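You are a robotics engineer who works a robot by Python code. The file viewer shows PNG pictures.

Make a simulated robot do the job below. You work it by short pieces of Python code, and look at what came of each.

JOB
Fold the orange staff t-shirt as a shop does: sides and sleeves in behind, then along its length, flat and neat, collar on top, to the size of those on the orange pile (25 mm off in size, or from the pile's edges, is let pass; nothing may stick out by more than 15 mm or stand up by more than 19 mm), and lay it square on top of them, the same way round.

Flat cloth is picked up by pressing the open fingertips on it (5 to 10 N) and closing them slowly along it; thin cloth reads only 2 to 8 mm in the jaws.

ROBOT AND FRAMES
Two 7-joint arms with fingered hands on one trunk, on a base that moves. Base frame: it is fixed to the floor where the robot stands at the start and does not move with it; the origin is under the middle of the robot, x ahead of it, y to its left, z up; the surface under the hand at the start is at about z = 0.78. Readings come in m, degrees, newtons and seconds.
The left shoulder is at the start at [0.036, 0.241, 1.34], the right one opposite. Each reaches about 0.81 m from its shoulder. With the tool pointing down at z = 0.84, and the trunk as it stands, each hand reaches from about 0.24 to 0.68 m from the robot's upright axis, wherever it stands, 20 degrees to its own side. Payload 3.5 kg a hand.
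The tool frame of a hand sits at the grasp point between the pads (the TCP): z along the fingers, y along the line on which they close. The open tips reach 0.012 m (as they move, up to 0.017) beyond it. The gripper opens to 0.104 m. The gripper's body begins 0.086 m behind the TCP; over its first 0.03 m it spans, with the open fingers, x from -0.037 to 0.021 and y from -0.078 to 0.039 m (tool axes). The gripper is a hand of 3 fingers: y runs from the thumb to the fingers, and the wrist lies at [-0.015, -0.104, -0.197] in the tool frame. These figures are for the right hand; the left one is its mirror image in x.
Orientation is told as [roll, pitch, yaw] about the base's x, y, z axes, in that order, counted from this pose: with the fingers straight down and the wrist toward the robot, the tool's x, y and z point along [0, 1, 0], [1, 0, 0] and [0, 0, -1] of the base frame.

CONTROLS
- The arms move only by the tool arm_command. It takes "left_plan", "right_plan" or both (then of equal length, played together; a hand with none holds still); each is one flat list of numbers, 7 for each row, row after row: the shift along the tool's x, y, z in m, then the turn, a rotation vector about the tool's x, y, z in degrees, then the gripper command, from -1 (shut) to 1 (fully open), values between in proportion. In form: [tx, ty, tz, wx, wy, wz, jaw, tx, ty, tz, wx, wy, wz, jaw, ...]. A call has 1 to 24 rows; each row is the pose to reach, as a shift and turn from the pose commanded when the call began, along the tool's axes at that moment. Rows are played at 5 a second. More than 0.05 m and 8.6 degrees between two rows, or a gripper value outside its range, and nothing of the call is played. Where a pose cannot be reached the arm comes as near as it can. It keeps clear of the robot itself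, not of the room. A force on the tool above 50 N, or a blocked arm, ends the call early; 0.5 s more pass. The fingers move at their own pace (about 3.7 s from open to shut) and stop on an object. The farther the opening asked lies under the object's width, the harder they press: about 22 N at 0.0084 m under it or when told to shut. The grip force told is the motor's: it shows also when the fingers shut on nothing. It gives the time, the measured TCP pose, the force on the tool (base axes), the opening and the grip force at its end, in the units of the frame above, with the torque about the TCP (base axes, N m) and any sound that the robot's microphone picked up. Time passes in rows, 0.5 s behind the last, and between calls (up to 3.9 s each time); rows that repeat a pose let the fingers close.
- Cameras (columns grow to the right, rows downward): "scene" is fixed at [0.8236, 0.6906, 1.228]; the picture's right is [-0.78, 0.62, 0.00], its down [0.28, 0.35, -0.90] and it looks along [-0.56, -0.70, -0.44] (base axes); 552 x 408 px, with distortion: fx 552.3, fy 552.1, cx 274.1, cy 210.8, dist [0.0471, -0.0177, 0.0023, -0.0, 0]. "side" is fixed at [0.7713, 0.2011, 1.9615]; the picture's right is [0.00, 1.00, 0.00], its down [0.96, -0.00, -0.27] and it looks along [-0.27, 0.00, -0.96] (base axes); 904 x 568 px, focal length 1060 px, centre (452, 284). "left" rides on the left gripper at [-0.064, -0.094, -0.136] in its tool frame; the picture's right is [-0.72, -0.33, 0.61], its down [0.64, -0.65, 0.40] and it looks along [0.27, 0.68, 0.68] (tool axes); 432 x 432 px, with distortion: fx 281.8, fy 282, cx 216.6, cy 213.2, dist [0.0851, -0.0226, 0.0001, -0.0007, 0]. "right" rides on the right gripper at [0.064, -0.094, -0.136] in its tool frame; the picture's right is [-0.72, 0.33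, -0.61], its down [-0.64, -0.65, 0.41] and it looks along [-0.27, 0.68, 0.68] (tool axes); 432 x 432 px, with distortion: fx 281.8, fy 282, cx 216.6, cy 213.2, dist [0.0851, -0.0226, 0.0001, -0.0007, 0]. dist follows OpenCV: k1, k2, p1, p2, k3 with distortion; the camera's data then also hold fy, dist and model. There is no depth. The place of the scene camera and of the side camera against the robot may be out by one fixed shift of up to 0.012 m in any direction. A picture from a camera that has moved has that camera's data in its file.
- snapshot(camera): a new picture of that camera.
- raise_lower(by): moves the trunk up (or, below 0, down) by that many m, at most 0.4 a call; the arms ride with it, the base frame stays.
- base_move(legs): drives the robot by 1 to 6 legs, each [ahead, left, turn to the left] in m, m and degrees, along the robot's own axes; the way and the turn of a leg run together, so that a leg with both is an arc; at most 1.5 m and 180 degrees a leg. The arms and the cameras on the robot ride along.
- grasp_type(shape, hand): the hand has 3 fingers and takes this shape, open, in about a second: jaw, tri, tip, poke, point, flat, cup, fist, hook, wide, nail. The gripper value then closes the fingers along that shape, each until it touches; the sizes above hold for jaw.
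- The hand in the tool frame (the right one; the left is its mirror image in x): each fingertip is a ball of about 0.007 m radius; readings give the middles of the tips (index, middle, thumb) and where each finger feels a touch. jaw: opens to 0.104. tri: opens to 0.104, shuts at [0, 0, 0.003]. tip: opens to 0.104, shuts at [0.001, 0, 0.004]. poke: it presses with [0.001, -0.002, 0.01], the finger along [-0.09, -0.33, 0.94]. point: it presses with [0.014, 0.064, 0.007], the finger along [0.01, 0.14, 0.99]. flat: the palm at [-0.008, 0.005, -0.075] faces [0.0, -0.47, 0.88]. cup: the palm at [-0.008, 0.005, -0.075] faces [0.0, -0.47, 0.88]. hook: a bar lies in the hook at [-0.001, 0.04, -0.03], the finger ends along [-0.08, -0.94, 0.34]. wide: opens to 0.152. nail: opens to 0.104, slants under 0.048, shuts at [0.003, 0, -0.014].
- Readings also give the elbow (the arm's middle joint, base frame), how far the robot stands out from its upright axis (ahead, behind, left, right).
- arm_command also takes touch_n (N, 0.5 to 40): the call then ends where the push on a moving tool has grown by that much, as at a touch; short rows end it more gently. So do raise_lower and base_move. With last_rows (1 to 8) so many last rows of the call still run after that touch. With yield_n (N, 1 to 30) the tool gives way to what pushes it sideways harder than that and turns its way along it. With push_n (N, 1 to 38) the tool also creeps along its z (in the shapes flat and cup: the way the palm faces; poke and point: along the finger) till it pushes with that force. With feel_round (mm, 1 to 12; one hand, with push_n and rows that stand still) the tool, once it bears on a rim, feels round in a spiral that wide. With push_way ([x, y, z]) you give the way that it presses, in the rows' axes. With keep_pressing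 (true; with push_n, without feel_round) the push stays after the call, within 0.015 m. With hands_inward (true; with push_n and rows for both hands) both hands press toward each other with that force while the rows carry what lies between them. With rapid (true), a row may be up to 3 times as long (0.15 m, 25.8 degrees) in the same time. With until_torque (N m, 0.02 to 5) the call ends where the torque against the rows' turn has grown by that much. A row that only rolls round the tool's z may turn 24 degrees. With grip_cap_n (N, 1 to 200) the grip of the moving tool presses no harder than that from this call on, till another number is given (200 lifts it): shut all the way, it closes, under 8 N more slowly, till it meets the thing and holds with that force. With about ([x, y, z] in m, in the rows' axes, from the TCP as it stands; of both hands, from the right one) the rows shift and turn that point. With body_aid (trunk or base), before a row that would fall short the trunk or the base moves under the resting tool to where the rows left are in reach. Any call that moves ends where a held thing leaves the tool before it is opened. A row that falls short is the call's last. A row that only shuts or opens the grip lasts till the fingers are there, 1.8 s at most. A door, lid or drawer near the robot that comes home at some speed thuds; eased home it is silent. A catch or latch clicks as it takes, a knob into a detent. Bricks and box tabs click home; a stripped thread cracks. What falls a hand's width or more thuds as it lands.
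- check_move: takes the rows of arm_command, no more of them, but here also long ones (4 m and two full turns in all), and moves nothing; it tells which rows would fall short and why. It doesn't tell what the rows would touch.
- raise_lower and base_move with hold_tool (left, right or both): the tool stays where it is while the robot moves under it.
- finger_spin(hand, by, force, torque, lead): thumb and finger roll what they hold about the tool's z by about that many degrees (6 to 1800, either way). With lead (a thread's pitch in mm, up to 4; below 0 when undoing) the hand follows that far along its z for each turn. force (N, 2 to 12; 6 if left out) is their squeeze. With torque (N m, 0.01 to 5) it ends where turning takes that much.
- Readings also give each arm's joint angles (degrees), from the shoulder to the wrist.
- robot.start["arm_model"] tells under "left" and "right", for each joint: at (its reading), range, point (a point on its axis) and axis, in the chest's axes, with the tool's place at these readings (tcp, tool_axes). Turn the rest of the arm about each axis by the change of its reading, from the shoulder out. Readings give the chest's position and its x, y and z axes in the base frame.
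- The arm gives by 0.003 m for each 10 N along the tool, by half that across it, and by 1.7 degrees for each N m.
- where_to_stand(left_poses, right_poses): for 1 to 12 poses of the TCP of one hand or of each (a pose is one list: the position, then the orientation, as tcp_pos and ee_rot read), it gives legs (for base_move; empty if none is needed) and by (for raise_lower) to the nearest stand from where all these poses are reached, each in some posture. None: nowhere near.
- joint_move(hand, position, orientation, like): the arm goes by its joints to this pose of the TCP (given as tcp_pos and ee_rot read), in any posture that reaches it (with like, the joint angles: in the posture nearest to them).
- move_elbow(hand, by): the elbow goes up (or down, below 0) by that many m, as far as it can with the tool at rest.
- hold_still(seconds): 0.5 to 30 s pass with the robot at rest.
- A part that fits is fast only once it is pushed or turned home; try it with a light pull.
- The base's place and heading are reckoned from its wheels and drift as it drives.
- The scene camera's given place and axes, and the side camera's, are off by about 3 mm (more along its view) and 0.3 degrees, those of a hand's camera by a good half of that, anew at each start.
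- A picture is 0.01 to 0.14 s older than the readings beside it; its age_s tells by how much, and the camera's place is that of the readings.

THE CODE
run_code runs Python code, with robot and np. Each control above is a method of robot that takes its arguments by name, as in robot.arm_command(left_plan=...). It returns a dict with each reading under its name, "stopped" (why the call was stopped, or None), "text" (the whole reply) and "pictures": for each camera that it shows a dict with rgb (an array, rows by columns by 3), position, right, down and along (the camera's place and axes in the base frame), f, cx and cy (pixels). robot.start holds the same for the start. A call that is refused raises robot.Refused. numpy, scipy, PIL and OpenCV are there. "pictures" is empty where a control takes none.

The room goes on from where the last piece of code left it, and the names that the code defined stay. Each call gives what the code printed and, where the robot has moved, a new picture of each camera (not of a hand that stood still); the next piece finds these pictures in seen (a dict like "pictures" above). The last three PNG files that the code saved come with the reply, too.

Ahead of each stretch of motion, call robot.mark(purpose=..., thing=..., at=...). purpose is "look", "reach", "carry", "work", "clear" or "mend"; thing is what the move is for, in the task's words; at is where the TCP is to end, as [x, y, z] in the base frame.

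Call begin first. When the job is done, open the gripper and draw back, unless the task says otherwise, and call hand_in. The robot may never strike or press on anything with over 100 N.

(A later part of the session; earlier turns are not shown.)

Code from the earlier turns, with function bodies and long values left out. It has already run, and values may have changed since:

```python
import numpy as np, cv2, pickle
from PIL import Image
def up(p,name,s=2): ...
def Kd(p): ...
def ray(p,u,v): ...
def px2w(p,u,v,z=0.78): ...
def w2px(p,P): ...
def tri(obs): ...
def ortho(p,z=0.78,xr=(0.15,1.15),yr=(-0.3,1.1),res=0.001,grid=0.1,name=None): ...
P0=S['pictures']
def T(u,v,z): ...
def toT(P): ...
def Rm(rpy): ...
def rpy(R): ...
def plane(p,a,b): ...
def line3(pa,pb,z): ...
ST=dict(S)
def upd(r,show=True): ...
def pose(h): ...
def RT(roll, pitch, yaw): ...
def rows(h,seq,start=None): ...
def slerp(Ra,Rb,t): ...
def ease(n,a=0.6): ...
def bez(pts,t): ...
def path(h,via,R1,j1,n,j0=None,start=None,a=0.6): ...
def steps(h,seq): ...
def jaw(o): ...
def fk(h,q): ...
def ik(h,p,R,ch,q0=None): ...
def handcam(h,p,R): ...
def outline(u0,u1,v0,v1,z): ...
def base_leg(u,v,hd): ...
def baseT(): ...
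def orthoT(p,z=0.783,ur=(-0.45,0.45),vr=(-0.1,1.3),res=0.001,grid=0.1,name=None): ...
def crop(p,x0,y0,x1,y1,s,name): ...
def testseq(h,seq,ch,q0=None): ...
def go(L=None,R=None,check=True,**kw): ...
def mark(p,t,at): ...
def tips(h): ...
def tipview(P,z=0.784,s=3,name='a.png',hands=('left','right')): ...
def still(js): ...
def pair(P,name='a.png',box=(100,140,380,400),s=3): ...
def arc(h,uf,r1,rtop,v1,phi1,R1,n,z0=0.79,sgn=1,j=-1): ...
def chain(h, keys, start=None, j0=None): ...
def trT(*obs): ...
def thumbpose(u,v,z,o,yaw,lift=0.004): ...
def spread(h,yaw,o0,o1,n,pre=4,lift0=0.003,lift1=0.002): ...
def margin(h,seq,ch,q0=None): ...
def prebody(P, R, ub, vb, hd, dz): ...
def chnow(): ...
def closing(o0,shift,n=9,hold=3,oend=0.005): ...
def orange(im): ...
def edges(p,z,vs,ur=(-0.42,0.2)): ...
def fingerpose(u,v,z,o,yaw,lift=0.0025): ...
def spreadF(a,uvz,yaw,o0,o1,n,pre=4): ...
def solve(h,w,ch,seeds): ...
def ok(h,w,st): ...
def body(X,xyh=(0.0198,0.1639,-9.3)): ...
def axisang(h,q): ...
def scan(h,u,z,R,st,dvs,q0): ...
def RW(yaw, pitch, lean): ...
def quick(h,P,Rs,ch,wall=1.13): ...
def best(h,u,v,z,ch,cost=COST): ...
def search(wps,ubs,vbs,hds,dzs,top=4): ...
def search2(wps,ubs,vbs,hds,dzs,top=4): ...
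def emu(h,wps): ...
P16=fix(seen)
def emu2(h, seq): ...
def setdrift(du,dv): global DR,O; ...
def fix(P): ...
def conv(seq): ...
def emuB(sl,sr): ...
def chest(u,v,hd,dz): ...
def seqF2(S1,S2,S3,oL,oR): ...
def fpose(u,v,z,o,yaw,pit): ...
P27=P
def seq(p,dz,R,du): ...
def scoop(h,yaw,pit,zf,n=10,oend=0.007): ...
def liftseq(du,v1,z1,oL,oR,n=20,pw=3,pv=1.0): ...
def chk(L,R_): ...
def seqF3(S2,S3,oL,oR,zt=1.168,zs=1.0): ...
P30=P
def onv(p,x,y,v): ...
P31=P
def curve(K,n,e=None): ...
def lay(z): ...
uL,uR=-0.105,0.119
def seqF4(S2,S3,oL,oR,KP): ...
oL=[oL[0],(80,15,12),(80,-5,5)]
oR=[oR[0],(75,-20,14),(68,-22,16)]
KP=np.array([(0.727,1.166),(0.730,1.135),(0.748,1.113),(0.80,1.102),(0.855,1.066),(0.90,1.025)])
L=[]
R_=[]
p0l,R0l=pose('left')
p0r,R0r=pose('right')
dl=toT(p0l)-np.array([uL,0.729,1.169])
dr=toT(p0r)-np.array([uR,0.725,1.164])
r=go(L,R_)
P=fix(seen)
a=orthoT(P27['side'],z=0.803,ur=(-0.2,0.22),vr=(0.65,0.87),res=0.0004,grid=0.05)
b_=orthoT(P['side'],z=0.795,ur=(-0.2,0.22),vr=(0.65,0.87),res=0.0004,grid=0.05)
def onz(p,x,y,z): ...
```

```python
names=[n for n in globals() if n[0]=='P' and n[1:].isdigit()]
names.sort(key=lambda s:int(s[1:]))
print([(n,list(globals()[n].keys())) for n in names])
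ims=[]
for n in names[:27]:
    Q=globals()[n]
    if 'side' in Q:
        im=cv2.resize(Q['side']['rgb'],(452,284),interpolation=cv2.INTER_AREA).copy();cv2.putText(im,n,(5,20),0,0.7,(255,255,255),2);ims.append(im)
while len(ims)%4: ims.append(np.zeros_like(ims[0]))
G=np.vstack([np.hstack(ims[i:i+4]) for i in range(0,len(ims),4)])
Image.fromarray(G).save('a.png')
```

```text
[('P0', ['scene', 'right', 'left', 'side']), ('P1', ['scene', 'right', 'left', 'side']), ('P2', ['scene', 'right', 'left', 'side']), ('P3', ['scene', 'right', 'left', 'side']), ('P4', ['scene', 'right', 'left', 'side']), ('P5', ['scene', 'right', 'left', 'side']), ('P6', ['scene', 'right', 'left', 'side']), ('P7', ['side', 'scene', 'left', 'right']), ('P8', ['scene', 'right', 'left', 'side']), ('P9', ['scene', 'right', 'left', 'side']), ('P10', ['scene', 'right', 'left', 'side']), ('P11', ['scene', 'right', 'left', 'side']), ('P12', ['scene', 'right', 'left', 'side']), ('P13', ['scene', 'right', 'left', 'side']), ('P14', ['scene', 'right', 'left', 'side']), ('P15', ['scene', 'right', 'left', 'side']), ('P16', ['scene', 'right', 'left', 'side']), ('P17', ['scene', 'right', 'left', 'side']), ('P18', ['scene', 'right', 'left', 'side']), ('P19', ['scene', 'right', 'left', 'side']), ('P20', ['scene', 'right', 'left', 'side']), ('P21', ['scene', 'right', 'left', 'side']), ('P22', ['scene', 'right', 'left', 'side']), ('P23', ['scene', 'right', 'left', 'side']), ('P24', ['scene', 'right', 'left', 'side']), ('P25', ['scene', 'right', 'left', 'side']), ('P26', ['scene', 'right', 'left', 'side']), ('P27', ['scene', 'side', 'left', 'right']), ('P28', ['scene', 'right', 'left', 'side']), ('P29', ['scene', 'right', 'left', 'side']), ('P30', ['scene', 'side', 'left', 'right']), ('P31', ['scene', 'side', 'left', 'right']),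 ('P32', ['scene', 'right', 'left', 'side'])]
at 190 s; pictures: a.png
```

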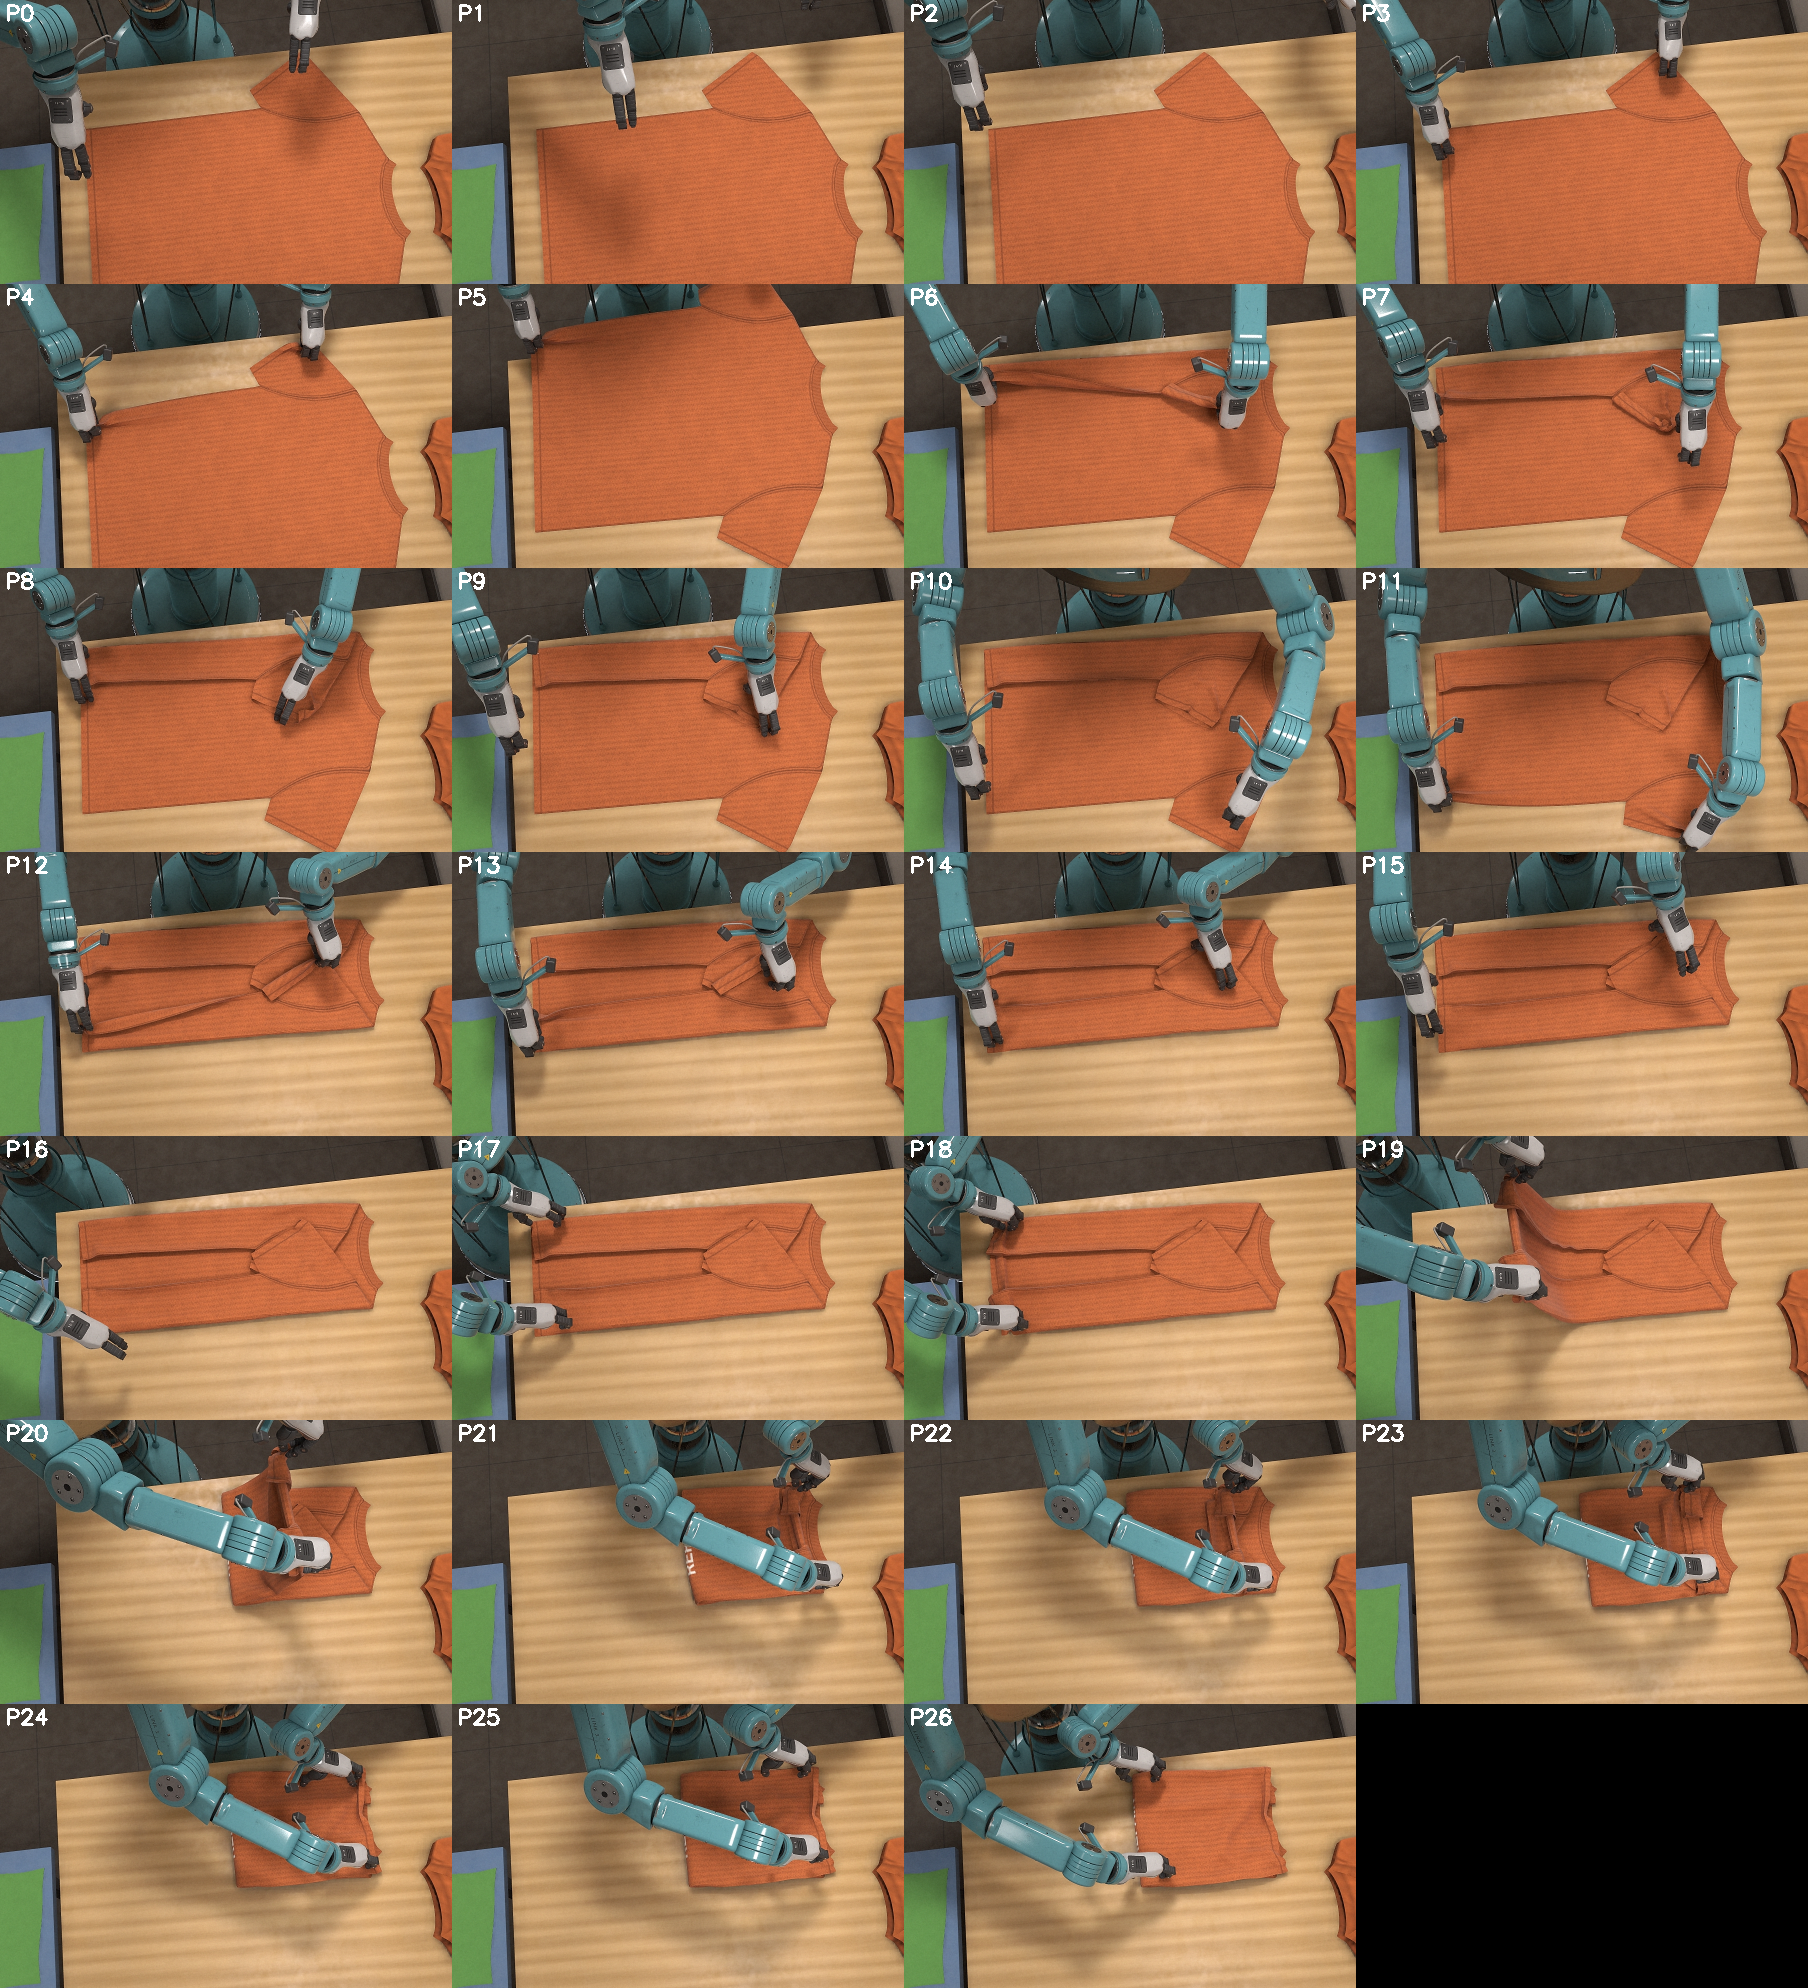

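```python
a=orthoT(P16['side'],z=0.786,ur=(-0.42,0.02),vr=(-0.06,0.76),res=0.0007,grid=0.05)
b_=orthoT(P0['side'],z=0.783,ur=(-0.45,0.2),vr=(-0.06,0.76),res=0.0007,grid=0.05)
Image.fromarray(np.vstack([a,b_])).save('a.png')
print('hem corner near (hang)',trT((P30['scene'],302,297),(P30['side'],543,310)))
for px in ((302,297),(285,302),(268,305),(259,294),(228,315),(105,379),(103,398)):
    print(px,[onv(P30['scene'],*px,v) for v in (0.37,0.38,0.39,0.40,0.41)])
for px in ((545,305),(540,314),(574,550),(565,567),(495,555),(467,300)):
    print('side',px,[onz(P30['side'],*px,z) for z in (0.84,0.88,0.95,1.02)])
crop(P31['scene'],380,130,552,408,4,'b.png')
```

```text
hem corner near (hang) (array([-0.117,  0.418,  0.862]), array([0.007, 0.007]))
(302, 297) [array([-0.184,  0.37 ,  0.807]), array([-0.172,  0.38 ,  0.818]), array([-0.161,  0.39 ,  0.829]), array([-0.149,  0.4  ,  0.84 ]), array([-0.138,  0.41 ,  0.85 ])]
(285, 302) [array([-0.151,  0.37 ,  0.816]), array([-0.141,  0.38 ,  0.827]), array([-0.13 ,  0.39 ,  0.837]), array([-0.119,  0.4  ,  0.848]), array([-0.109,  0.41 ,  0.858])]
(268, 305) [array([-0.121,  0.37 ,  0.827]), array([-0.111,  0.38 ,  0.837]), array([-0.102,  0.39 ,  0.848]), array([-0.092,  0.4  ,  0.858]), array([-0.082,  0.41 ,  0.868])]
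(259, 294) [array([-0.106,  0.37 ,  0.851]), array([-0.097,  0.38 ,  0.86 ]), array([-0.087,  0.39 ,  0.87 ]), array([-0.078,  0.4  ,  0.879]), array([-0.068,  0.41 ,  0.889])]
(228, 315) [array([-0.058,  0.37 ,  0.846]), array([-0.05 ,  0.38 ,  0.856]), array([-0.041,  0.39 ,  0.866]), array([-0.033,  0.4  ,  0.876]), array([-0.025,  0.41 ,  0.885])]
(105, 379) [array([0.094, 0.37 , 0.855]), array([0.099, 0.38 , 0.865]), array([0.103, 0.39 , 0.874]), array([0.107, 0.4  , 0.884]), array([0.112, 0.41 , 0.893])]
(103, 398) [array([0.099, 0.37 , 0.835]), array([0.103, 0.38 , 0.845]), array([0.108, 0.39 , 0.855]), array([0.112, 0.4  , 0.865]), array([0.116, 0.41 , 0.875])]
side (545, 305) [array([-0.122,  0.419,  0.84 ]), array([-0.112,  0.414,  0.88 ]), array([-0.095,  0.406,  0.95 ]), array([-0.077,  0.397,  1.02 ])]
side (540, 314) [array([-0.113,  0.412,  0.84 ]), array([-0.103,  0.408,  0.88 ]), array([-0.086,  0.4  ,  0.95 ]), array([-0.069,  0.391,  1.02 ])]
side (574, 550) [array([0.139, 0.411, 0.84 ]), array([0.14 , 0.406, 0.88 ]), array([0.141, 0.398, 0.95 ]), array([0.142, 0.39 , 1.02 ])]
side (565, 567) [array([0.155, 0.399, 0.84 ]), array([0.155, 0.395, 0.88 ]), array([0.155, 0.388, 0.95 ]), array([0.155, 0.381, 1.02 ])]
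side (495, 555) [array([0.134, 0.33 , 0.84 ]), array([0.135, 0.328, 0.88 ]), array([0.136, 0.325, 0.95 ]), array([0.138, 0.322, 1.02 ])]
side (467, 300) [array([-0.138,  0.335,  0.84 ]), array([-0.127,  0.333,  0.88 ]), array([-0.109,  0.33 ,  0.95 ]), array([-0.091,  0.327,  1.02 ])]
at 190 s; pictures: a.png, b.png
```

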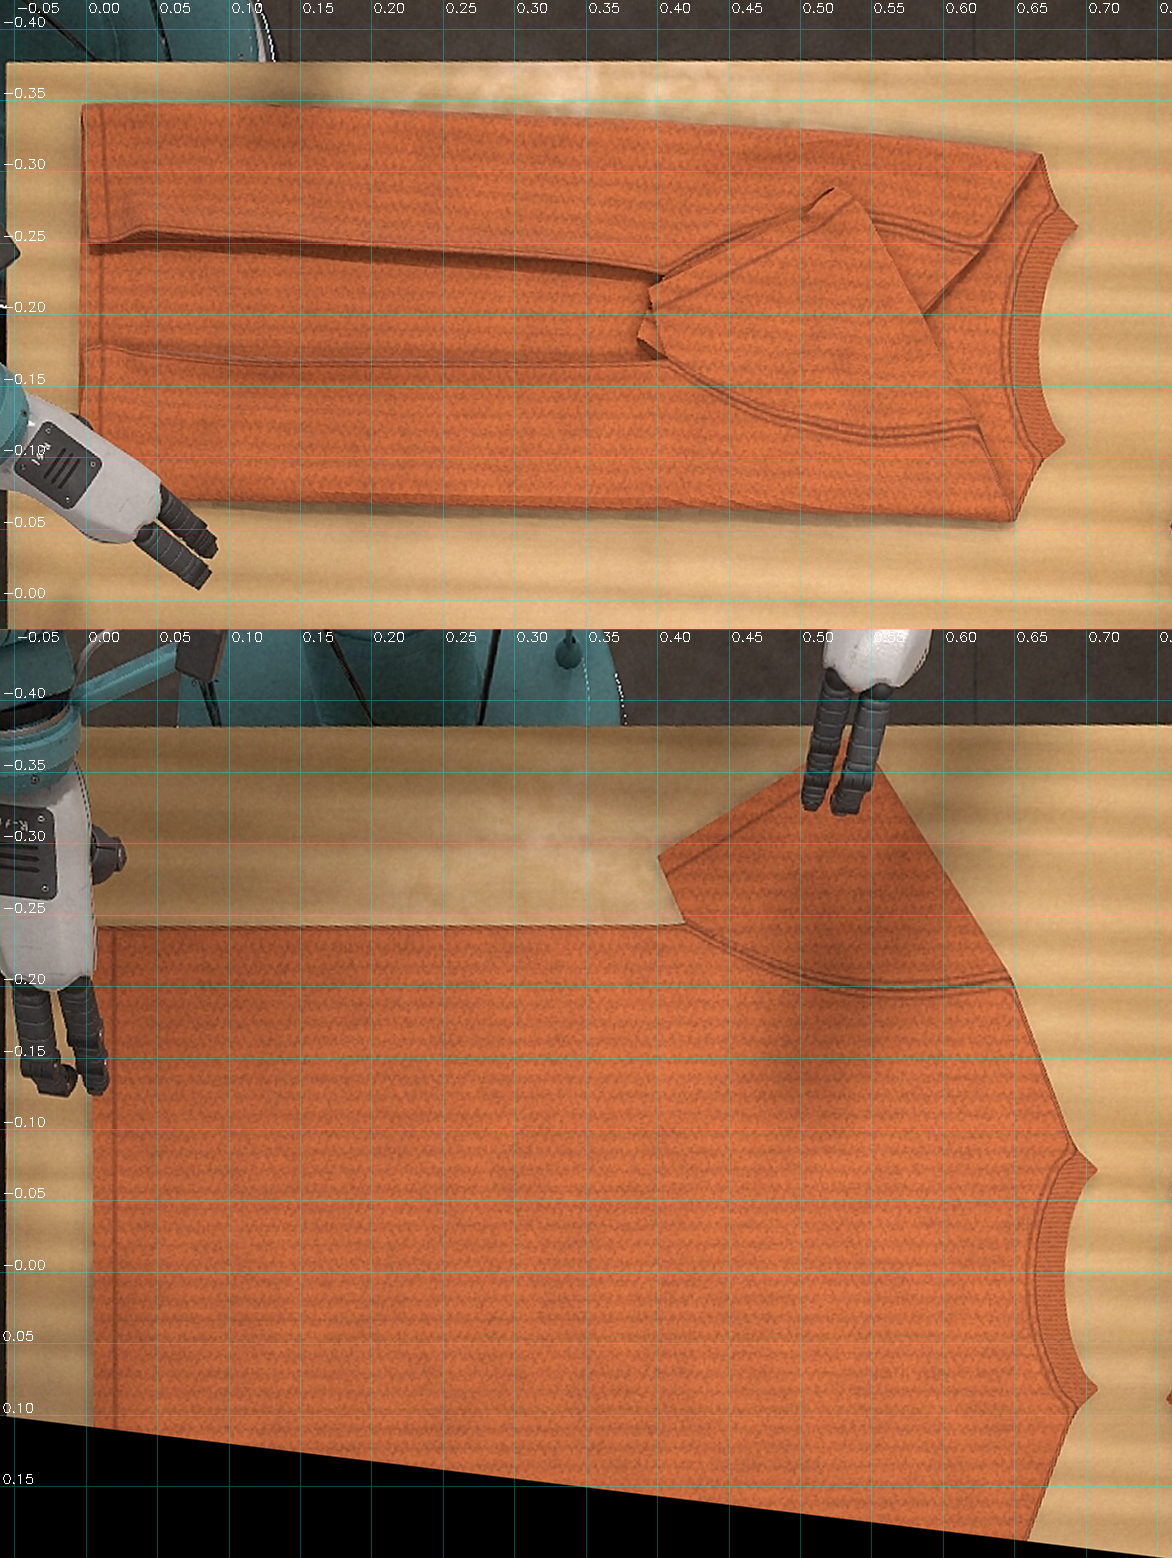

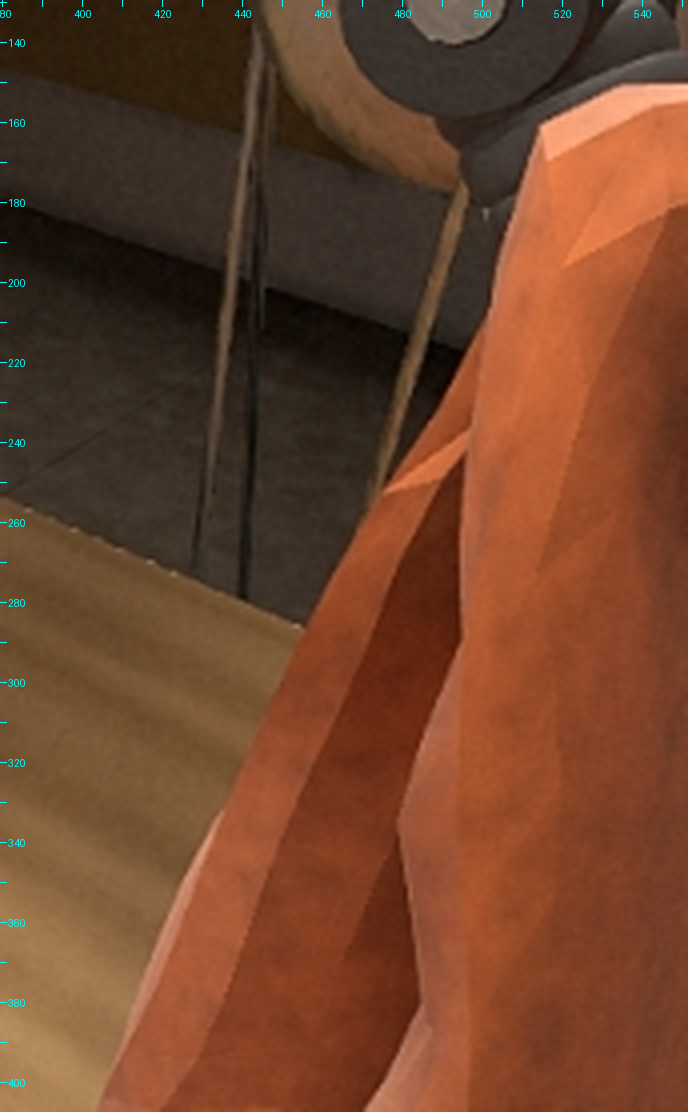

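```python
def mix(a,b,t): return np.array(a,float)*(1-t)+np.array(b,float)*t
def emu(keys,sub=2):
    # keys: (station, (uL,vL,zL), oL, (uR,vR,zR), oR); the first is the start
    sl=[];sr=[]
    for a,b_ in zip(keys[:-1],keys[1:]):
        for t in np.arange(1,sub+1)/sub:
            st=tuple(mix(a[0],b_[0],t))
            sl.append((st,T(*mix(a[1],b_[1],t)),RW(*mix(a[2],b_[2],t))));sr.append((st,T(*mix(a[3],b_[3],t)),RW(*mix(a[4],b_[4],t))))
    return emuB(sl[:24],sr[:24])
b,hd=baseT();Sn=(b[0],b[1],hd,-0.17);Su=(b[0],b[1],hd,-0.06)
def K(st,u,v,z,a,c,w=0.224): return (st,(u,v,z),a,(u+w,v,z),c)
for S1,vh in (((-0.605,0.15,37.6,-0.06),0.70),((-0.605,0.17,37.6,-0.06),0.70),((-0.605,0.17,37.6,-0.06),0.72)):
    dv=b[1]-S1[1];du=b[0]-S1[0]
    keys=[K(Sn,-0.105,0.90,1.025,oL[1],oR[1]),K(Su,-0.105,0.90,1.135,oL[1],oR[1]),K(Su,-0.322+du,vh+dv,1.165,(82,10,5),(80,-15,8)),
      K(S1,-0.322,vh,1.13,(82,10,5),(80,-15,8)),K(S1,-0.322,vh-0.06,1.105,(82,10,5),(80,-15,8)),K(S1,-0.322,0.52,0.98,(84,10,3),(84,-5,4)),K(S1,-0.322,0.355,0.81,(86,0,0),(88,0,0))]
    print(S1,vh,emu(keys))
```

```text
(-0.605, 0.15, 37.6, -0.06) 0.7 right hand would fall short: row 1, 2, 3, 4, 5, 6, 7 (row 1: the arm is stretched; short by 0.009 m and 1.0 degrees; another posture of the arm reaches the last pose; with body_aid the robot looks for
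(-0.605, 0.17, 37.6, -0.06) 0.7 right hand would fall short: row 1, 2, 3, 4, 5, 6, 7 (row 1: the arm is stretched; short by 0.009 m and 1.0 degrees; another posture of the arm reaches the last pose; with body_aid the robot looks for
(-0.605, 0.17, 37.6, -0.06) 0.72 right hand would fall short: row 1, 2, 3, 4, 5, 6, 7 (row 1: the arm is stretched; short by 0.009 m and 1.0 degrees; another posture of the arm reaches the last pose; with body_aid the robot looks for
at 190 s; pictures: scene, side
```

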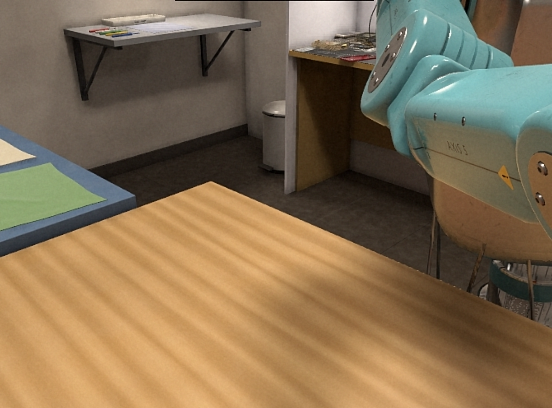

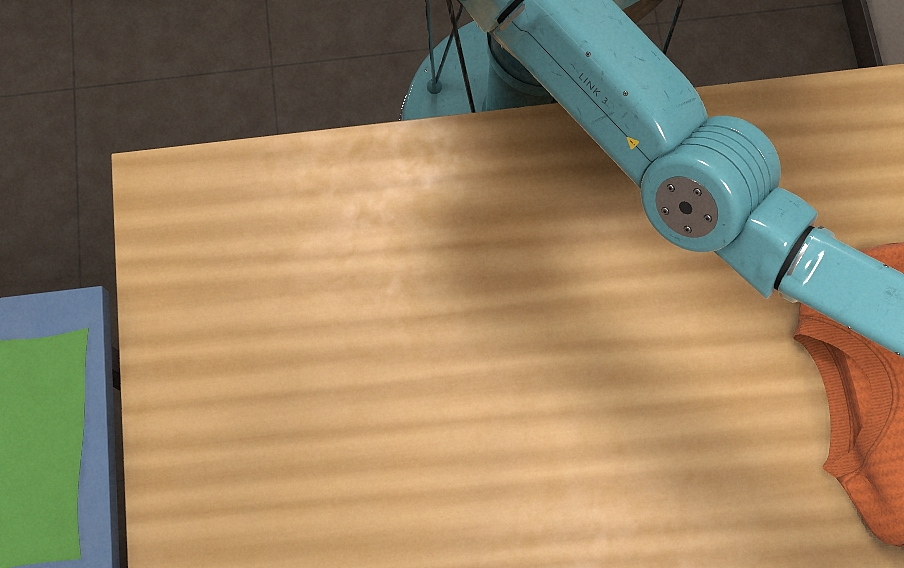

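```python
for S1,vh in (((-0.605,0.15,37.6,-0.06),0.68),((-0.605,0.17,37.6,-0.06),0.70)):
    dv=b[1]-S1[1];du=b[0]-S1[0]
    for oh in (((82,10,5),(80,-15,8)),((82,5,0),(75,-20,12))):
        keys=[K(Sn,-0.105,0.90,1.025,oL[1],oR[1]),K(Sn,-0.14,0.88,1.10,oL[1],oR[1]),K(Sn,-0.20,0.90,1.16,oL[1],oR[1]),K(Sn,-0.322+du,vh+dv,1.165,*oh),K(Su,-0.322+du,vh+dv,1.165,*oh),
          K(S1,-0.322,vh,1.13,*oh),K(S1,-0.322,vh-0.06,1.105,*oh),K(S1,-0.322,0.52,0.98,(84,10,3),(84,-5,4)),K(S1,-0.322,0.355,0.81,(86,0,0),(88,0,0))]
        print(S1,vh,oh,emu(keys))
print('--- final flip')
for S3 in ((-0.59,0.755,38,-0.12),(-0.59,0.755,38,-0.17),(-0.59,0.78,34,-0.12)):
    S4=(S3[0],0.58,S3[2],-0.17);S3b=S3[:3]+(-0.17,)
    keys=[K(Sn,-0.105,0.90,1.025,oL[1],oR[1]),K(S3,-0.105,1.125,1.15,(80,10,8),(72,-20,14)),K(S3,-0.105,1.08,1.08,(80,10,8),(72,-20,14)),K(S3b,-0.105,0.96,0.97,(80,15,10),(75,-15,12)),K(S4,-0.105,0.96,0.97,(80,15,10),(75,-15,12)),K(S4,-0.105,0.81,0.84,(80,15,10),(80,0,6))]
    print(S3,emu(keys,3))
```

```text
(-0.605, 0.15, 37.6, -0.06) 0.68 ((82, 10, 5), (80, -15, 8)) right hand would fall short: row 6, 7, 8, 9, 10, 11 (row 6: the arm is stretched; short by 0.038 m and 2.0 degrees; another posture of the arm reaches the last pose; with body_aid the robot looks for 
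(-0.605, 0.15, 37.6, -0.06) 0.68 ((82, 5, 0), (75, -20, 12)) right hand would fall short: row 8, 9, 10 (row 8: the arm is stretched; short by 0.06 m and 2.0 degrees; another posture of the arm reaches the last pose; with body_aid the robot looks for a place fro
(-0.605, 0.17, 37.6, -0.06) 0.7 ((82, 10, 5), (80, -15, 8)) right hand would fall short: row 6, 7, 8, 9, 10, 11 (row 6: the arm is stretched; short by 0.038 m and 2.0 degrees; another posture of the arm reaches the last pose; with body_aid the robot looks for 
(-0.605, 0.17, 37.6, -0.06) 0.7 ((82, 5, 0), (75, -20, 12)) right hand would fall short: row 8, 9, 10 (row 8: the arm is stretched; short by 0.06 m and 2.0 degrees; another posture of the arm reaches the last pose; with body_aid the robot looks for a place fro
--- final flip
(-0.59, 0.755, 38, -0.12) every row is in reach
(-0.59, 0.755, 38, -0.17) every row is in reach
(-0.59, 0.78, 34, -0.12) right hand would fall short: row 12, 13 (row 12: the arm is stretched; short by 0.022 m and 0.0 degrees; another posture of the arm reaches the last pose; with body_aid the robot looks for a place fro
at 190 s; pictures: scene, side
```

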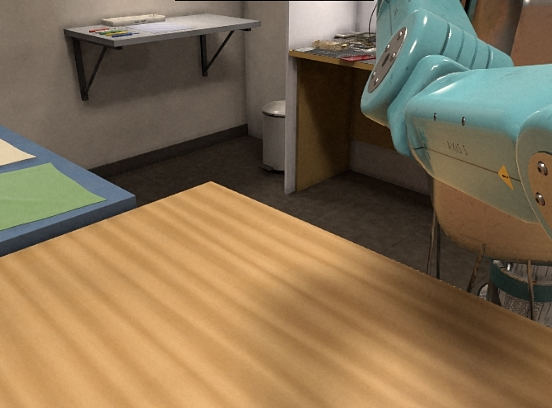

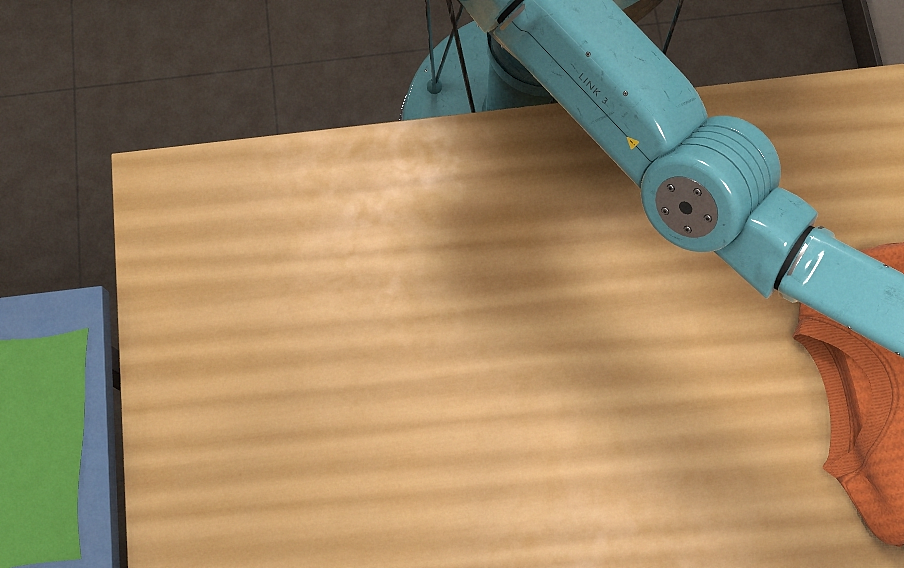

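```python
for S1,vh in (((-0.605,0.17,37.6,-0.06),0.70),((-0.605,0.17,37.6,-0.06),0.67)):
    dv=b[1]-S1[1];du=b[0]-S1[0]
    for oh in (((82,10,5),(80,10,8)),((82,15,0),(80,15,5)),((82,10,0),(75,0,12))):
        keys=[K(Sn,-0.105,0.90,1.025,oL[1],oR[1]),K(Sn,-0.14,0.88,1.10,oL[1],(75,-15,14)),K(Sn,-0.21,0.90,1.16,oL[1],(77,-5,12)),K(Sn,-0.322+du,vh+dv,1.165,*oh),K(Su,-0.322+du,vh+dv,1.165,*oh),
          K(S1,-0.322,vh,1.13,*oh),K(S1,-0.322,vh-0.06,1.105,*oh),K(S1,-0.322,0.52,0.98,(84,10,3),(84,5,4)),K(S1,-0.322,0.355,0.81,(86,0,0),(88,0,0))]
        print(S1,vh,oh,emu(keys))
```

```text
(-0.605, 0.17, 37.6, -0.06) 0.7 ((82, 10, 5), (80, 10, 8)) right hand would fall short: row 5, 6, 7, 8, 9, 10, 11, 12, 13 (row 5: the arm is stretched; short by 0.055 m and 5.0 degrees; another posture of the arm reaches the last pose; with body_aid the robot
(-0.605, 0.17, 37.6, -0.06) 0.7 ((82, 15, 0), (80, 15, 5)) right hand would fall short: row 5, 6, 7, 8, 9, 10, 11, 12, 13 (row 5: the arm is stretched; short by 0.06 m and 8.0 degrees; another posture of the arm reaches the last pose; with body_aid the robot 
(-0.605, 0.17, 37.6, -0.06) 0.7 ((82, 10, 0), (75, 0, 12)) right hand would fall short: row 5, 6, 7, 8, 9, 10, 11, 12 (row 5: the arm is stretched; short by 0.033 m and 1.0 degrees; another posture of the arm reaches the last pose; with body_aid the robot loo
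(-0.605, 0.17, 37.6, -0.06) 0.67 ((82, 10, 5), (80, 10, 8)) right hand would fall short: row 5, 6, 7, 8, 9, 10, 11, 12, 13 (row 5: the arm is stretched; short by 0.039 m and 4.0 degrees; another posture of the arm reaches the last pose; with body_aid the robot
(-0.605, 0.17, 37.6, -0.06) 0.67 ((82, 15, 0), (80, 15, 5)) right hand would fall short: row 5, 6, 7, 8, 9, 10, 11, 12, 13 (row 5: the arm is stretched; short by 0.048 m and 7.0 degrees; another posture of the arm reaches the last pose; with body_aid the robot
(-0.605, 0.17, 37.6, -0.06) 0.67 ((82, 10, 0), (75, 0, 12)) right hand would fall short: row 5, 6, 7, 8, 9, 10, 11 (row 5: the arm is stretched; short by 0.008 m and 0.0 degrees; another posture of the arm reaches the last pose; with body_aid the robot looks f
at 190 s; pictures: scene, side
```

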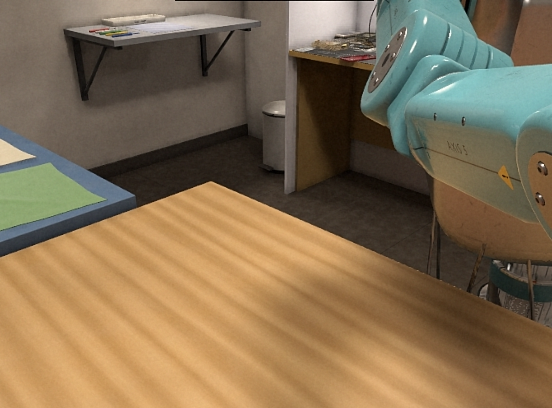

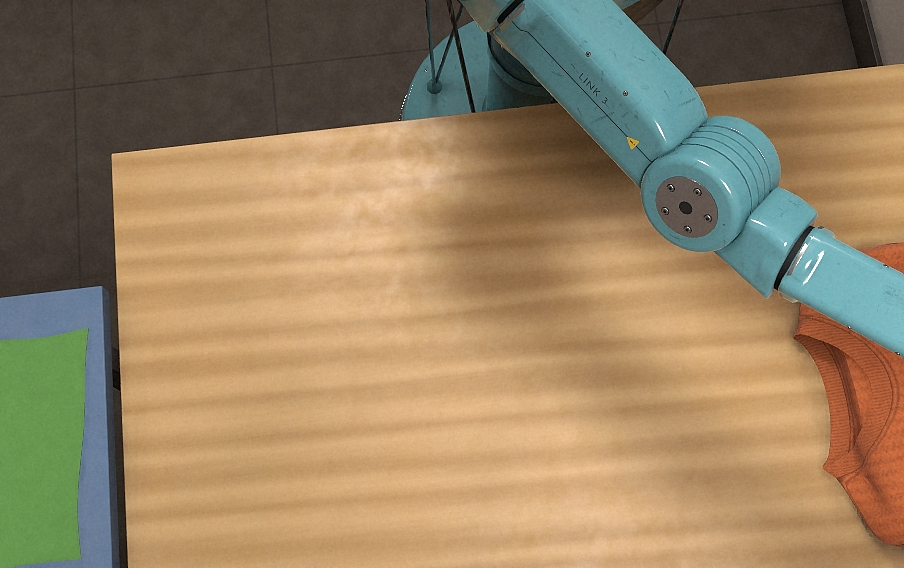

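```python
for S1,vh in (((-0.605,0.17,37.6,-0.06),0.70),((-0.605,0.17,37.6,-0.06),0.68)):
    dv=b[1]-S1[1];du=b[0]-S1[0]
    for oh in (((82,0,5),(75,-25,14)),((82,-5,5),(72,-30,16))):
        keys=[K(Sn,-0.105,0.90,1.025,oL[1],oR[1]),K(Sn,-0.14,0.88,1.10,oL[1],oR[1]),K(Sn,-0.21,0.90,1.16,oL[1],oR[1]),K(Sn,-0.322+du,vh+dv,1.165,*oh),K(Su,-0.322+du,vh+dv,1.165,*oh),
          K(S1,-0.322,vh,1.13,*oh),K(S1,-0.322,vh-0.06,1.105,*oh),K(S1,-0.322,0.52,0.98,(84,-5,3),(82,-18,6)),K(S1,-0.322,0.355,0.81,(86,-8,0),(88,-10,0))]
        print(S1,vh,oh,emu(keys))
```

```text
(-0.605, 0.17, 37.6, -0.06) 0.7 ((82, 0, 5), (75, -25, 14)) every row is in reach
(-0.605, 0.17, 37.6, -0.06) 0.7 ((82, -5, 5), (72, -30, 16)) every row is in reach
(-0.605, 0.17, 37.6, -0.06) 0.68 ((82, 0, 5), (75, -25, 14)) every row is in reach
(-0.605, 0.17, 37.6, -0.06) 0.68 ((82, -5, 5), (72, -30, 16)) every row is in reach
at 190 s; pictures: scene, side
```

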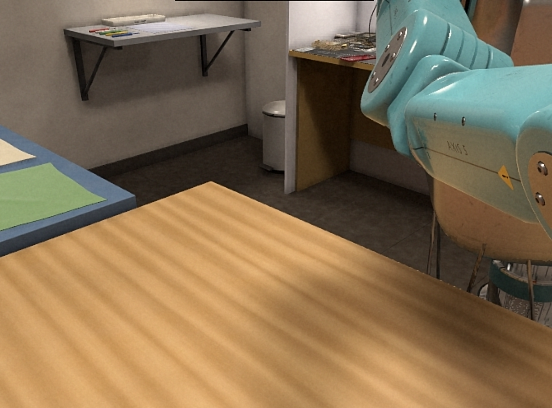

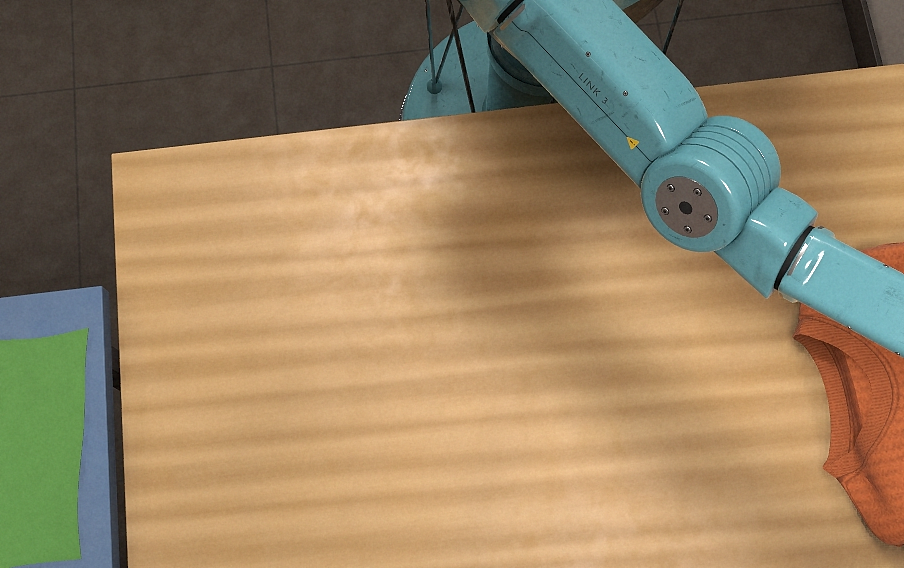

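```python
S1=(-0.605,0.17,37.6,-0.06);vh=0.70;uB=-0.307
dv=b[1]-S1[1];du=b[0]-S1[0]
oh=((82,-3,5),(73,-28,15))
KP3=np.array([(-0.105,0.90,1.025),(-0.118,0.875,1.09),(-0.16,0.875,1.15),(-0.23,0.93,1.175),(uB+du,vh+dv,1.175)])
R0l,R0r=pose('left')[1],pose('right')[1]
L=[];R_=[]
for q,t in curve(KP3,22):
    L.append((T(q[0],q[1]+0.002,q[2]+0.002),slerp(R0l,RW(*oh[0]),t),-1));R_.append((T(q[0]+0.224,q[1]-0.002,q[2]-0.002),slerp(R0r,RW(*oh[1]),t),-1))
print(steps('left',L),steps('right',R_))
mark('mend','orange staff t-shirt: back to the table, its side folds opened',L[-1][0])
r=go(L,R_)
```

```text
(np.float64(0.025), np.float64(1.1)) (np.float64(0.025), np.float64(0.5))
t 195.1 stopped None
  left T [-0.295  1.045  1.177] rot [-4.9, -3.9, 88.9] F [0.0, -0.5, -1.1] open 0.0031 gf 21.9
  right T [-0.071  1.04   1.174] rot [-17.0, -31.3, 88.6] F [-0.4, -0.9, -1.5] open 0.0096 gf 22.1
at 195 s; pictures: scene, right, left, side
```

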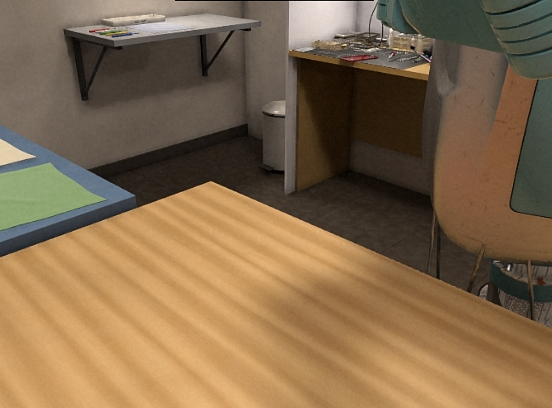

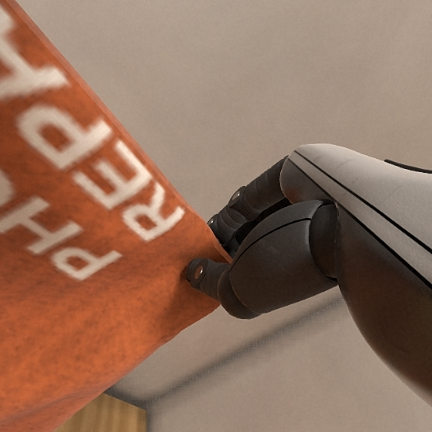

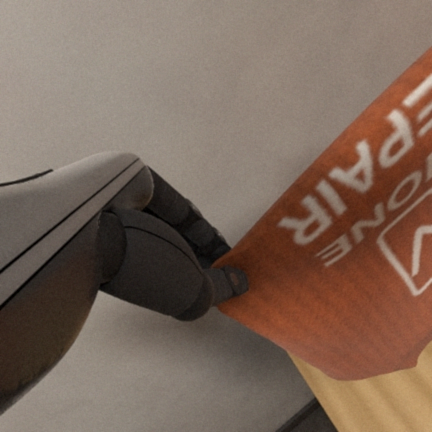

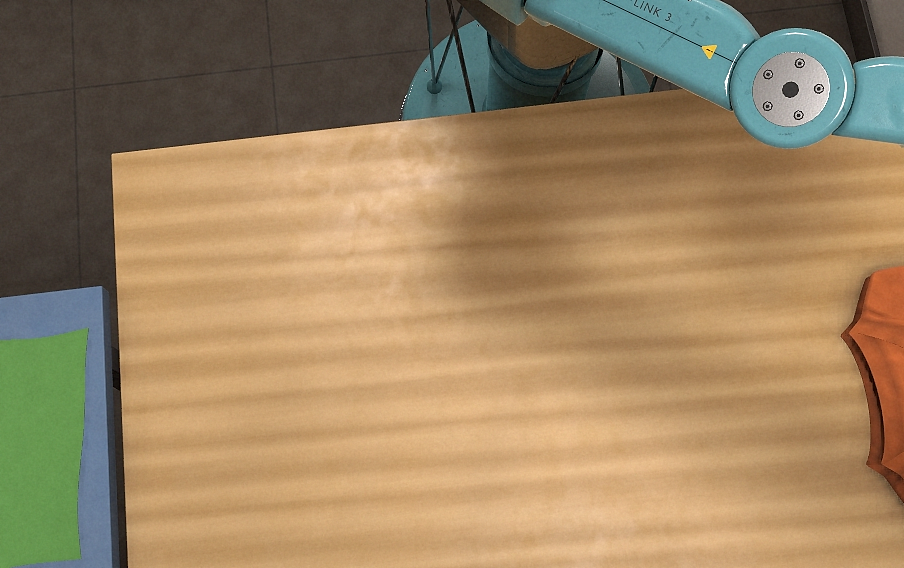

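```python
d=np.abs(seen['side']['rgb'][250:520,830:904].astype(float)-P30['side']['rgb'][250:520,830:904]).mean();print('pile diff',d)
mark('mend','orange staff t-shirt: back to the table, its side folds opened',T(uB,0.702,1.177))
r=upd(robot.raise_lower(by=0.11,hold_tool='both'))
assert r['stopped'] is None
r=upd(robot.base_move(legs=[base_leg(*S1[:3])]))
print(baseT(),ST['trunk travel left (down, up)'])
```

```text
pile diff 12.765348682015349
t 198.3 stopped None
  left T [-0.294  1.046  1.176] rot [-4.8, -3.9, 88.9] F [0.0, -0.3, -1.9] open 0.0031 gf 22.0
  right T [-0.071  1.041  1.173] rot [-17.0, -31.3, 88.6] F [-0.8, -0.4, -0.4] open 0.0096 gf 22.0
t 201.2 stopped None
  left T [-0.308  0.698  1.177] rot [-4.9, -3.9, 88.9] F [0.1, 0.1, -1.2] open 0.0031 gf 21.7
  right T [-0.085  0.694  1.174] rot [-17.0, -31.3, 88.5] F [-0.9, -0.4, -0.9] open 0.0096 gf 22.0
(array([-0.61 ,  0.169]), np.float64(37.6)) [-0.379, 0.375]
at 201 s; pictures: scene, right, left, side
```

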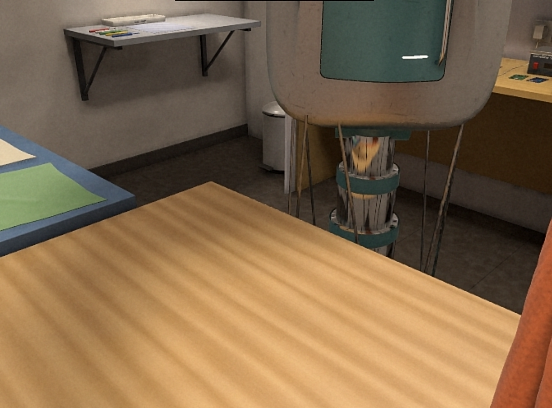

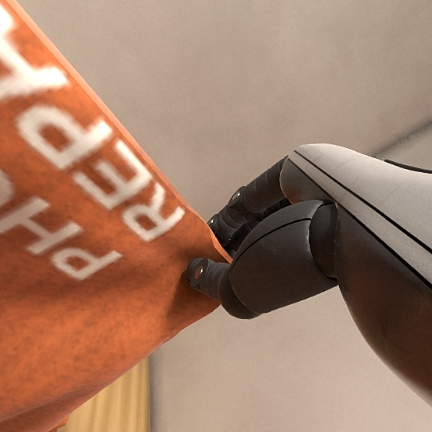

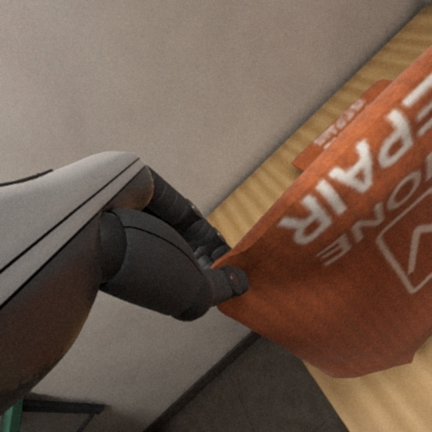

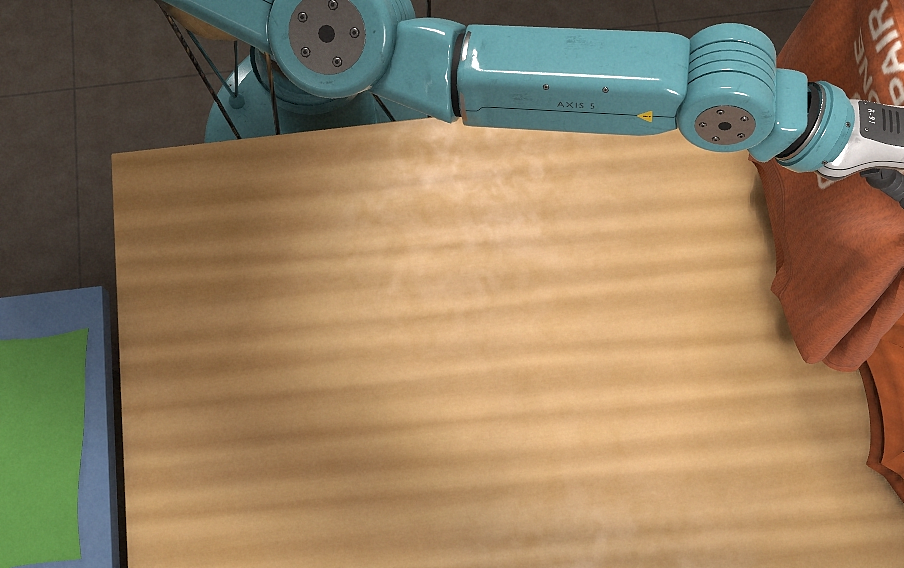

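```python
KP=np.array([(0.696,1.175),(0.688,1.14),(0.663,1.117),(0.62,1.096),(0.57,1.045),(0.46,0.93),(0.378,0.842),(0.352,0.804)])
R0l,R0r=pose('left')[1],pose('right')[1]
L=[];R_=[]
for q,t in curve(KP,24):
    w=np.clip((t-0.15)/0.85,0,1)
    L.append((T(uB,q[0]+0.002*(1-t),q[1]+0.002*(1-t)),slerp(R0l,RW(86,-8,0),w),-1));R_.append((T(uB+0.223,q[0]-0.002*(1-t),q[1]-0.002*(1-t)),slerp(R0r,RW(88,-10,0),w),-1))
print(steps('left',L),steps('right',R_))
mark('mend','orange staff t-shirt: lay it back on the table',L[-1][0])
r=go(L,R_)
```

```text
(np.float64(0.029), np.float64(0.5)) (np.float64(0.029), np.float64(1.9))
t 207.6 stopped None
  left T [-0.307  0.352  0.805] rot [-0.1, -8.0, 93.1] F [0.2, 0.6, 2.3] open 0.0031 gf 21.7
  right T [-0.084  0.352  0.805] rot [0.0, -10.4, 95.1] F [-1.8, 0.7, 1.4] open 0.0081 gf 22.0
at 208 s; pictures: scene, right, left, side
```

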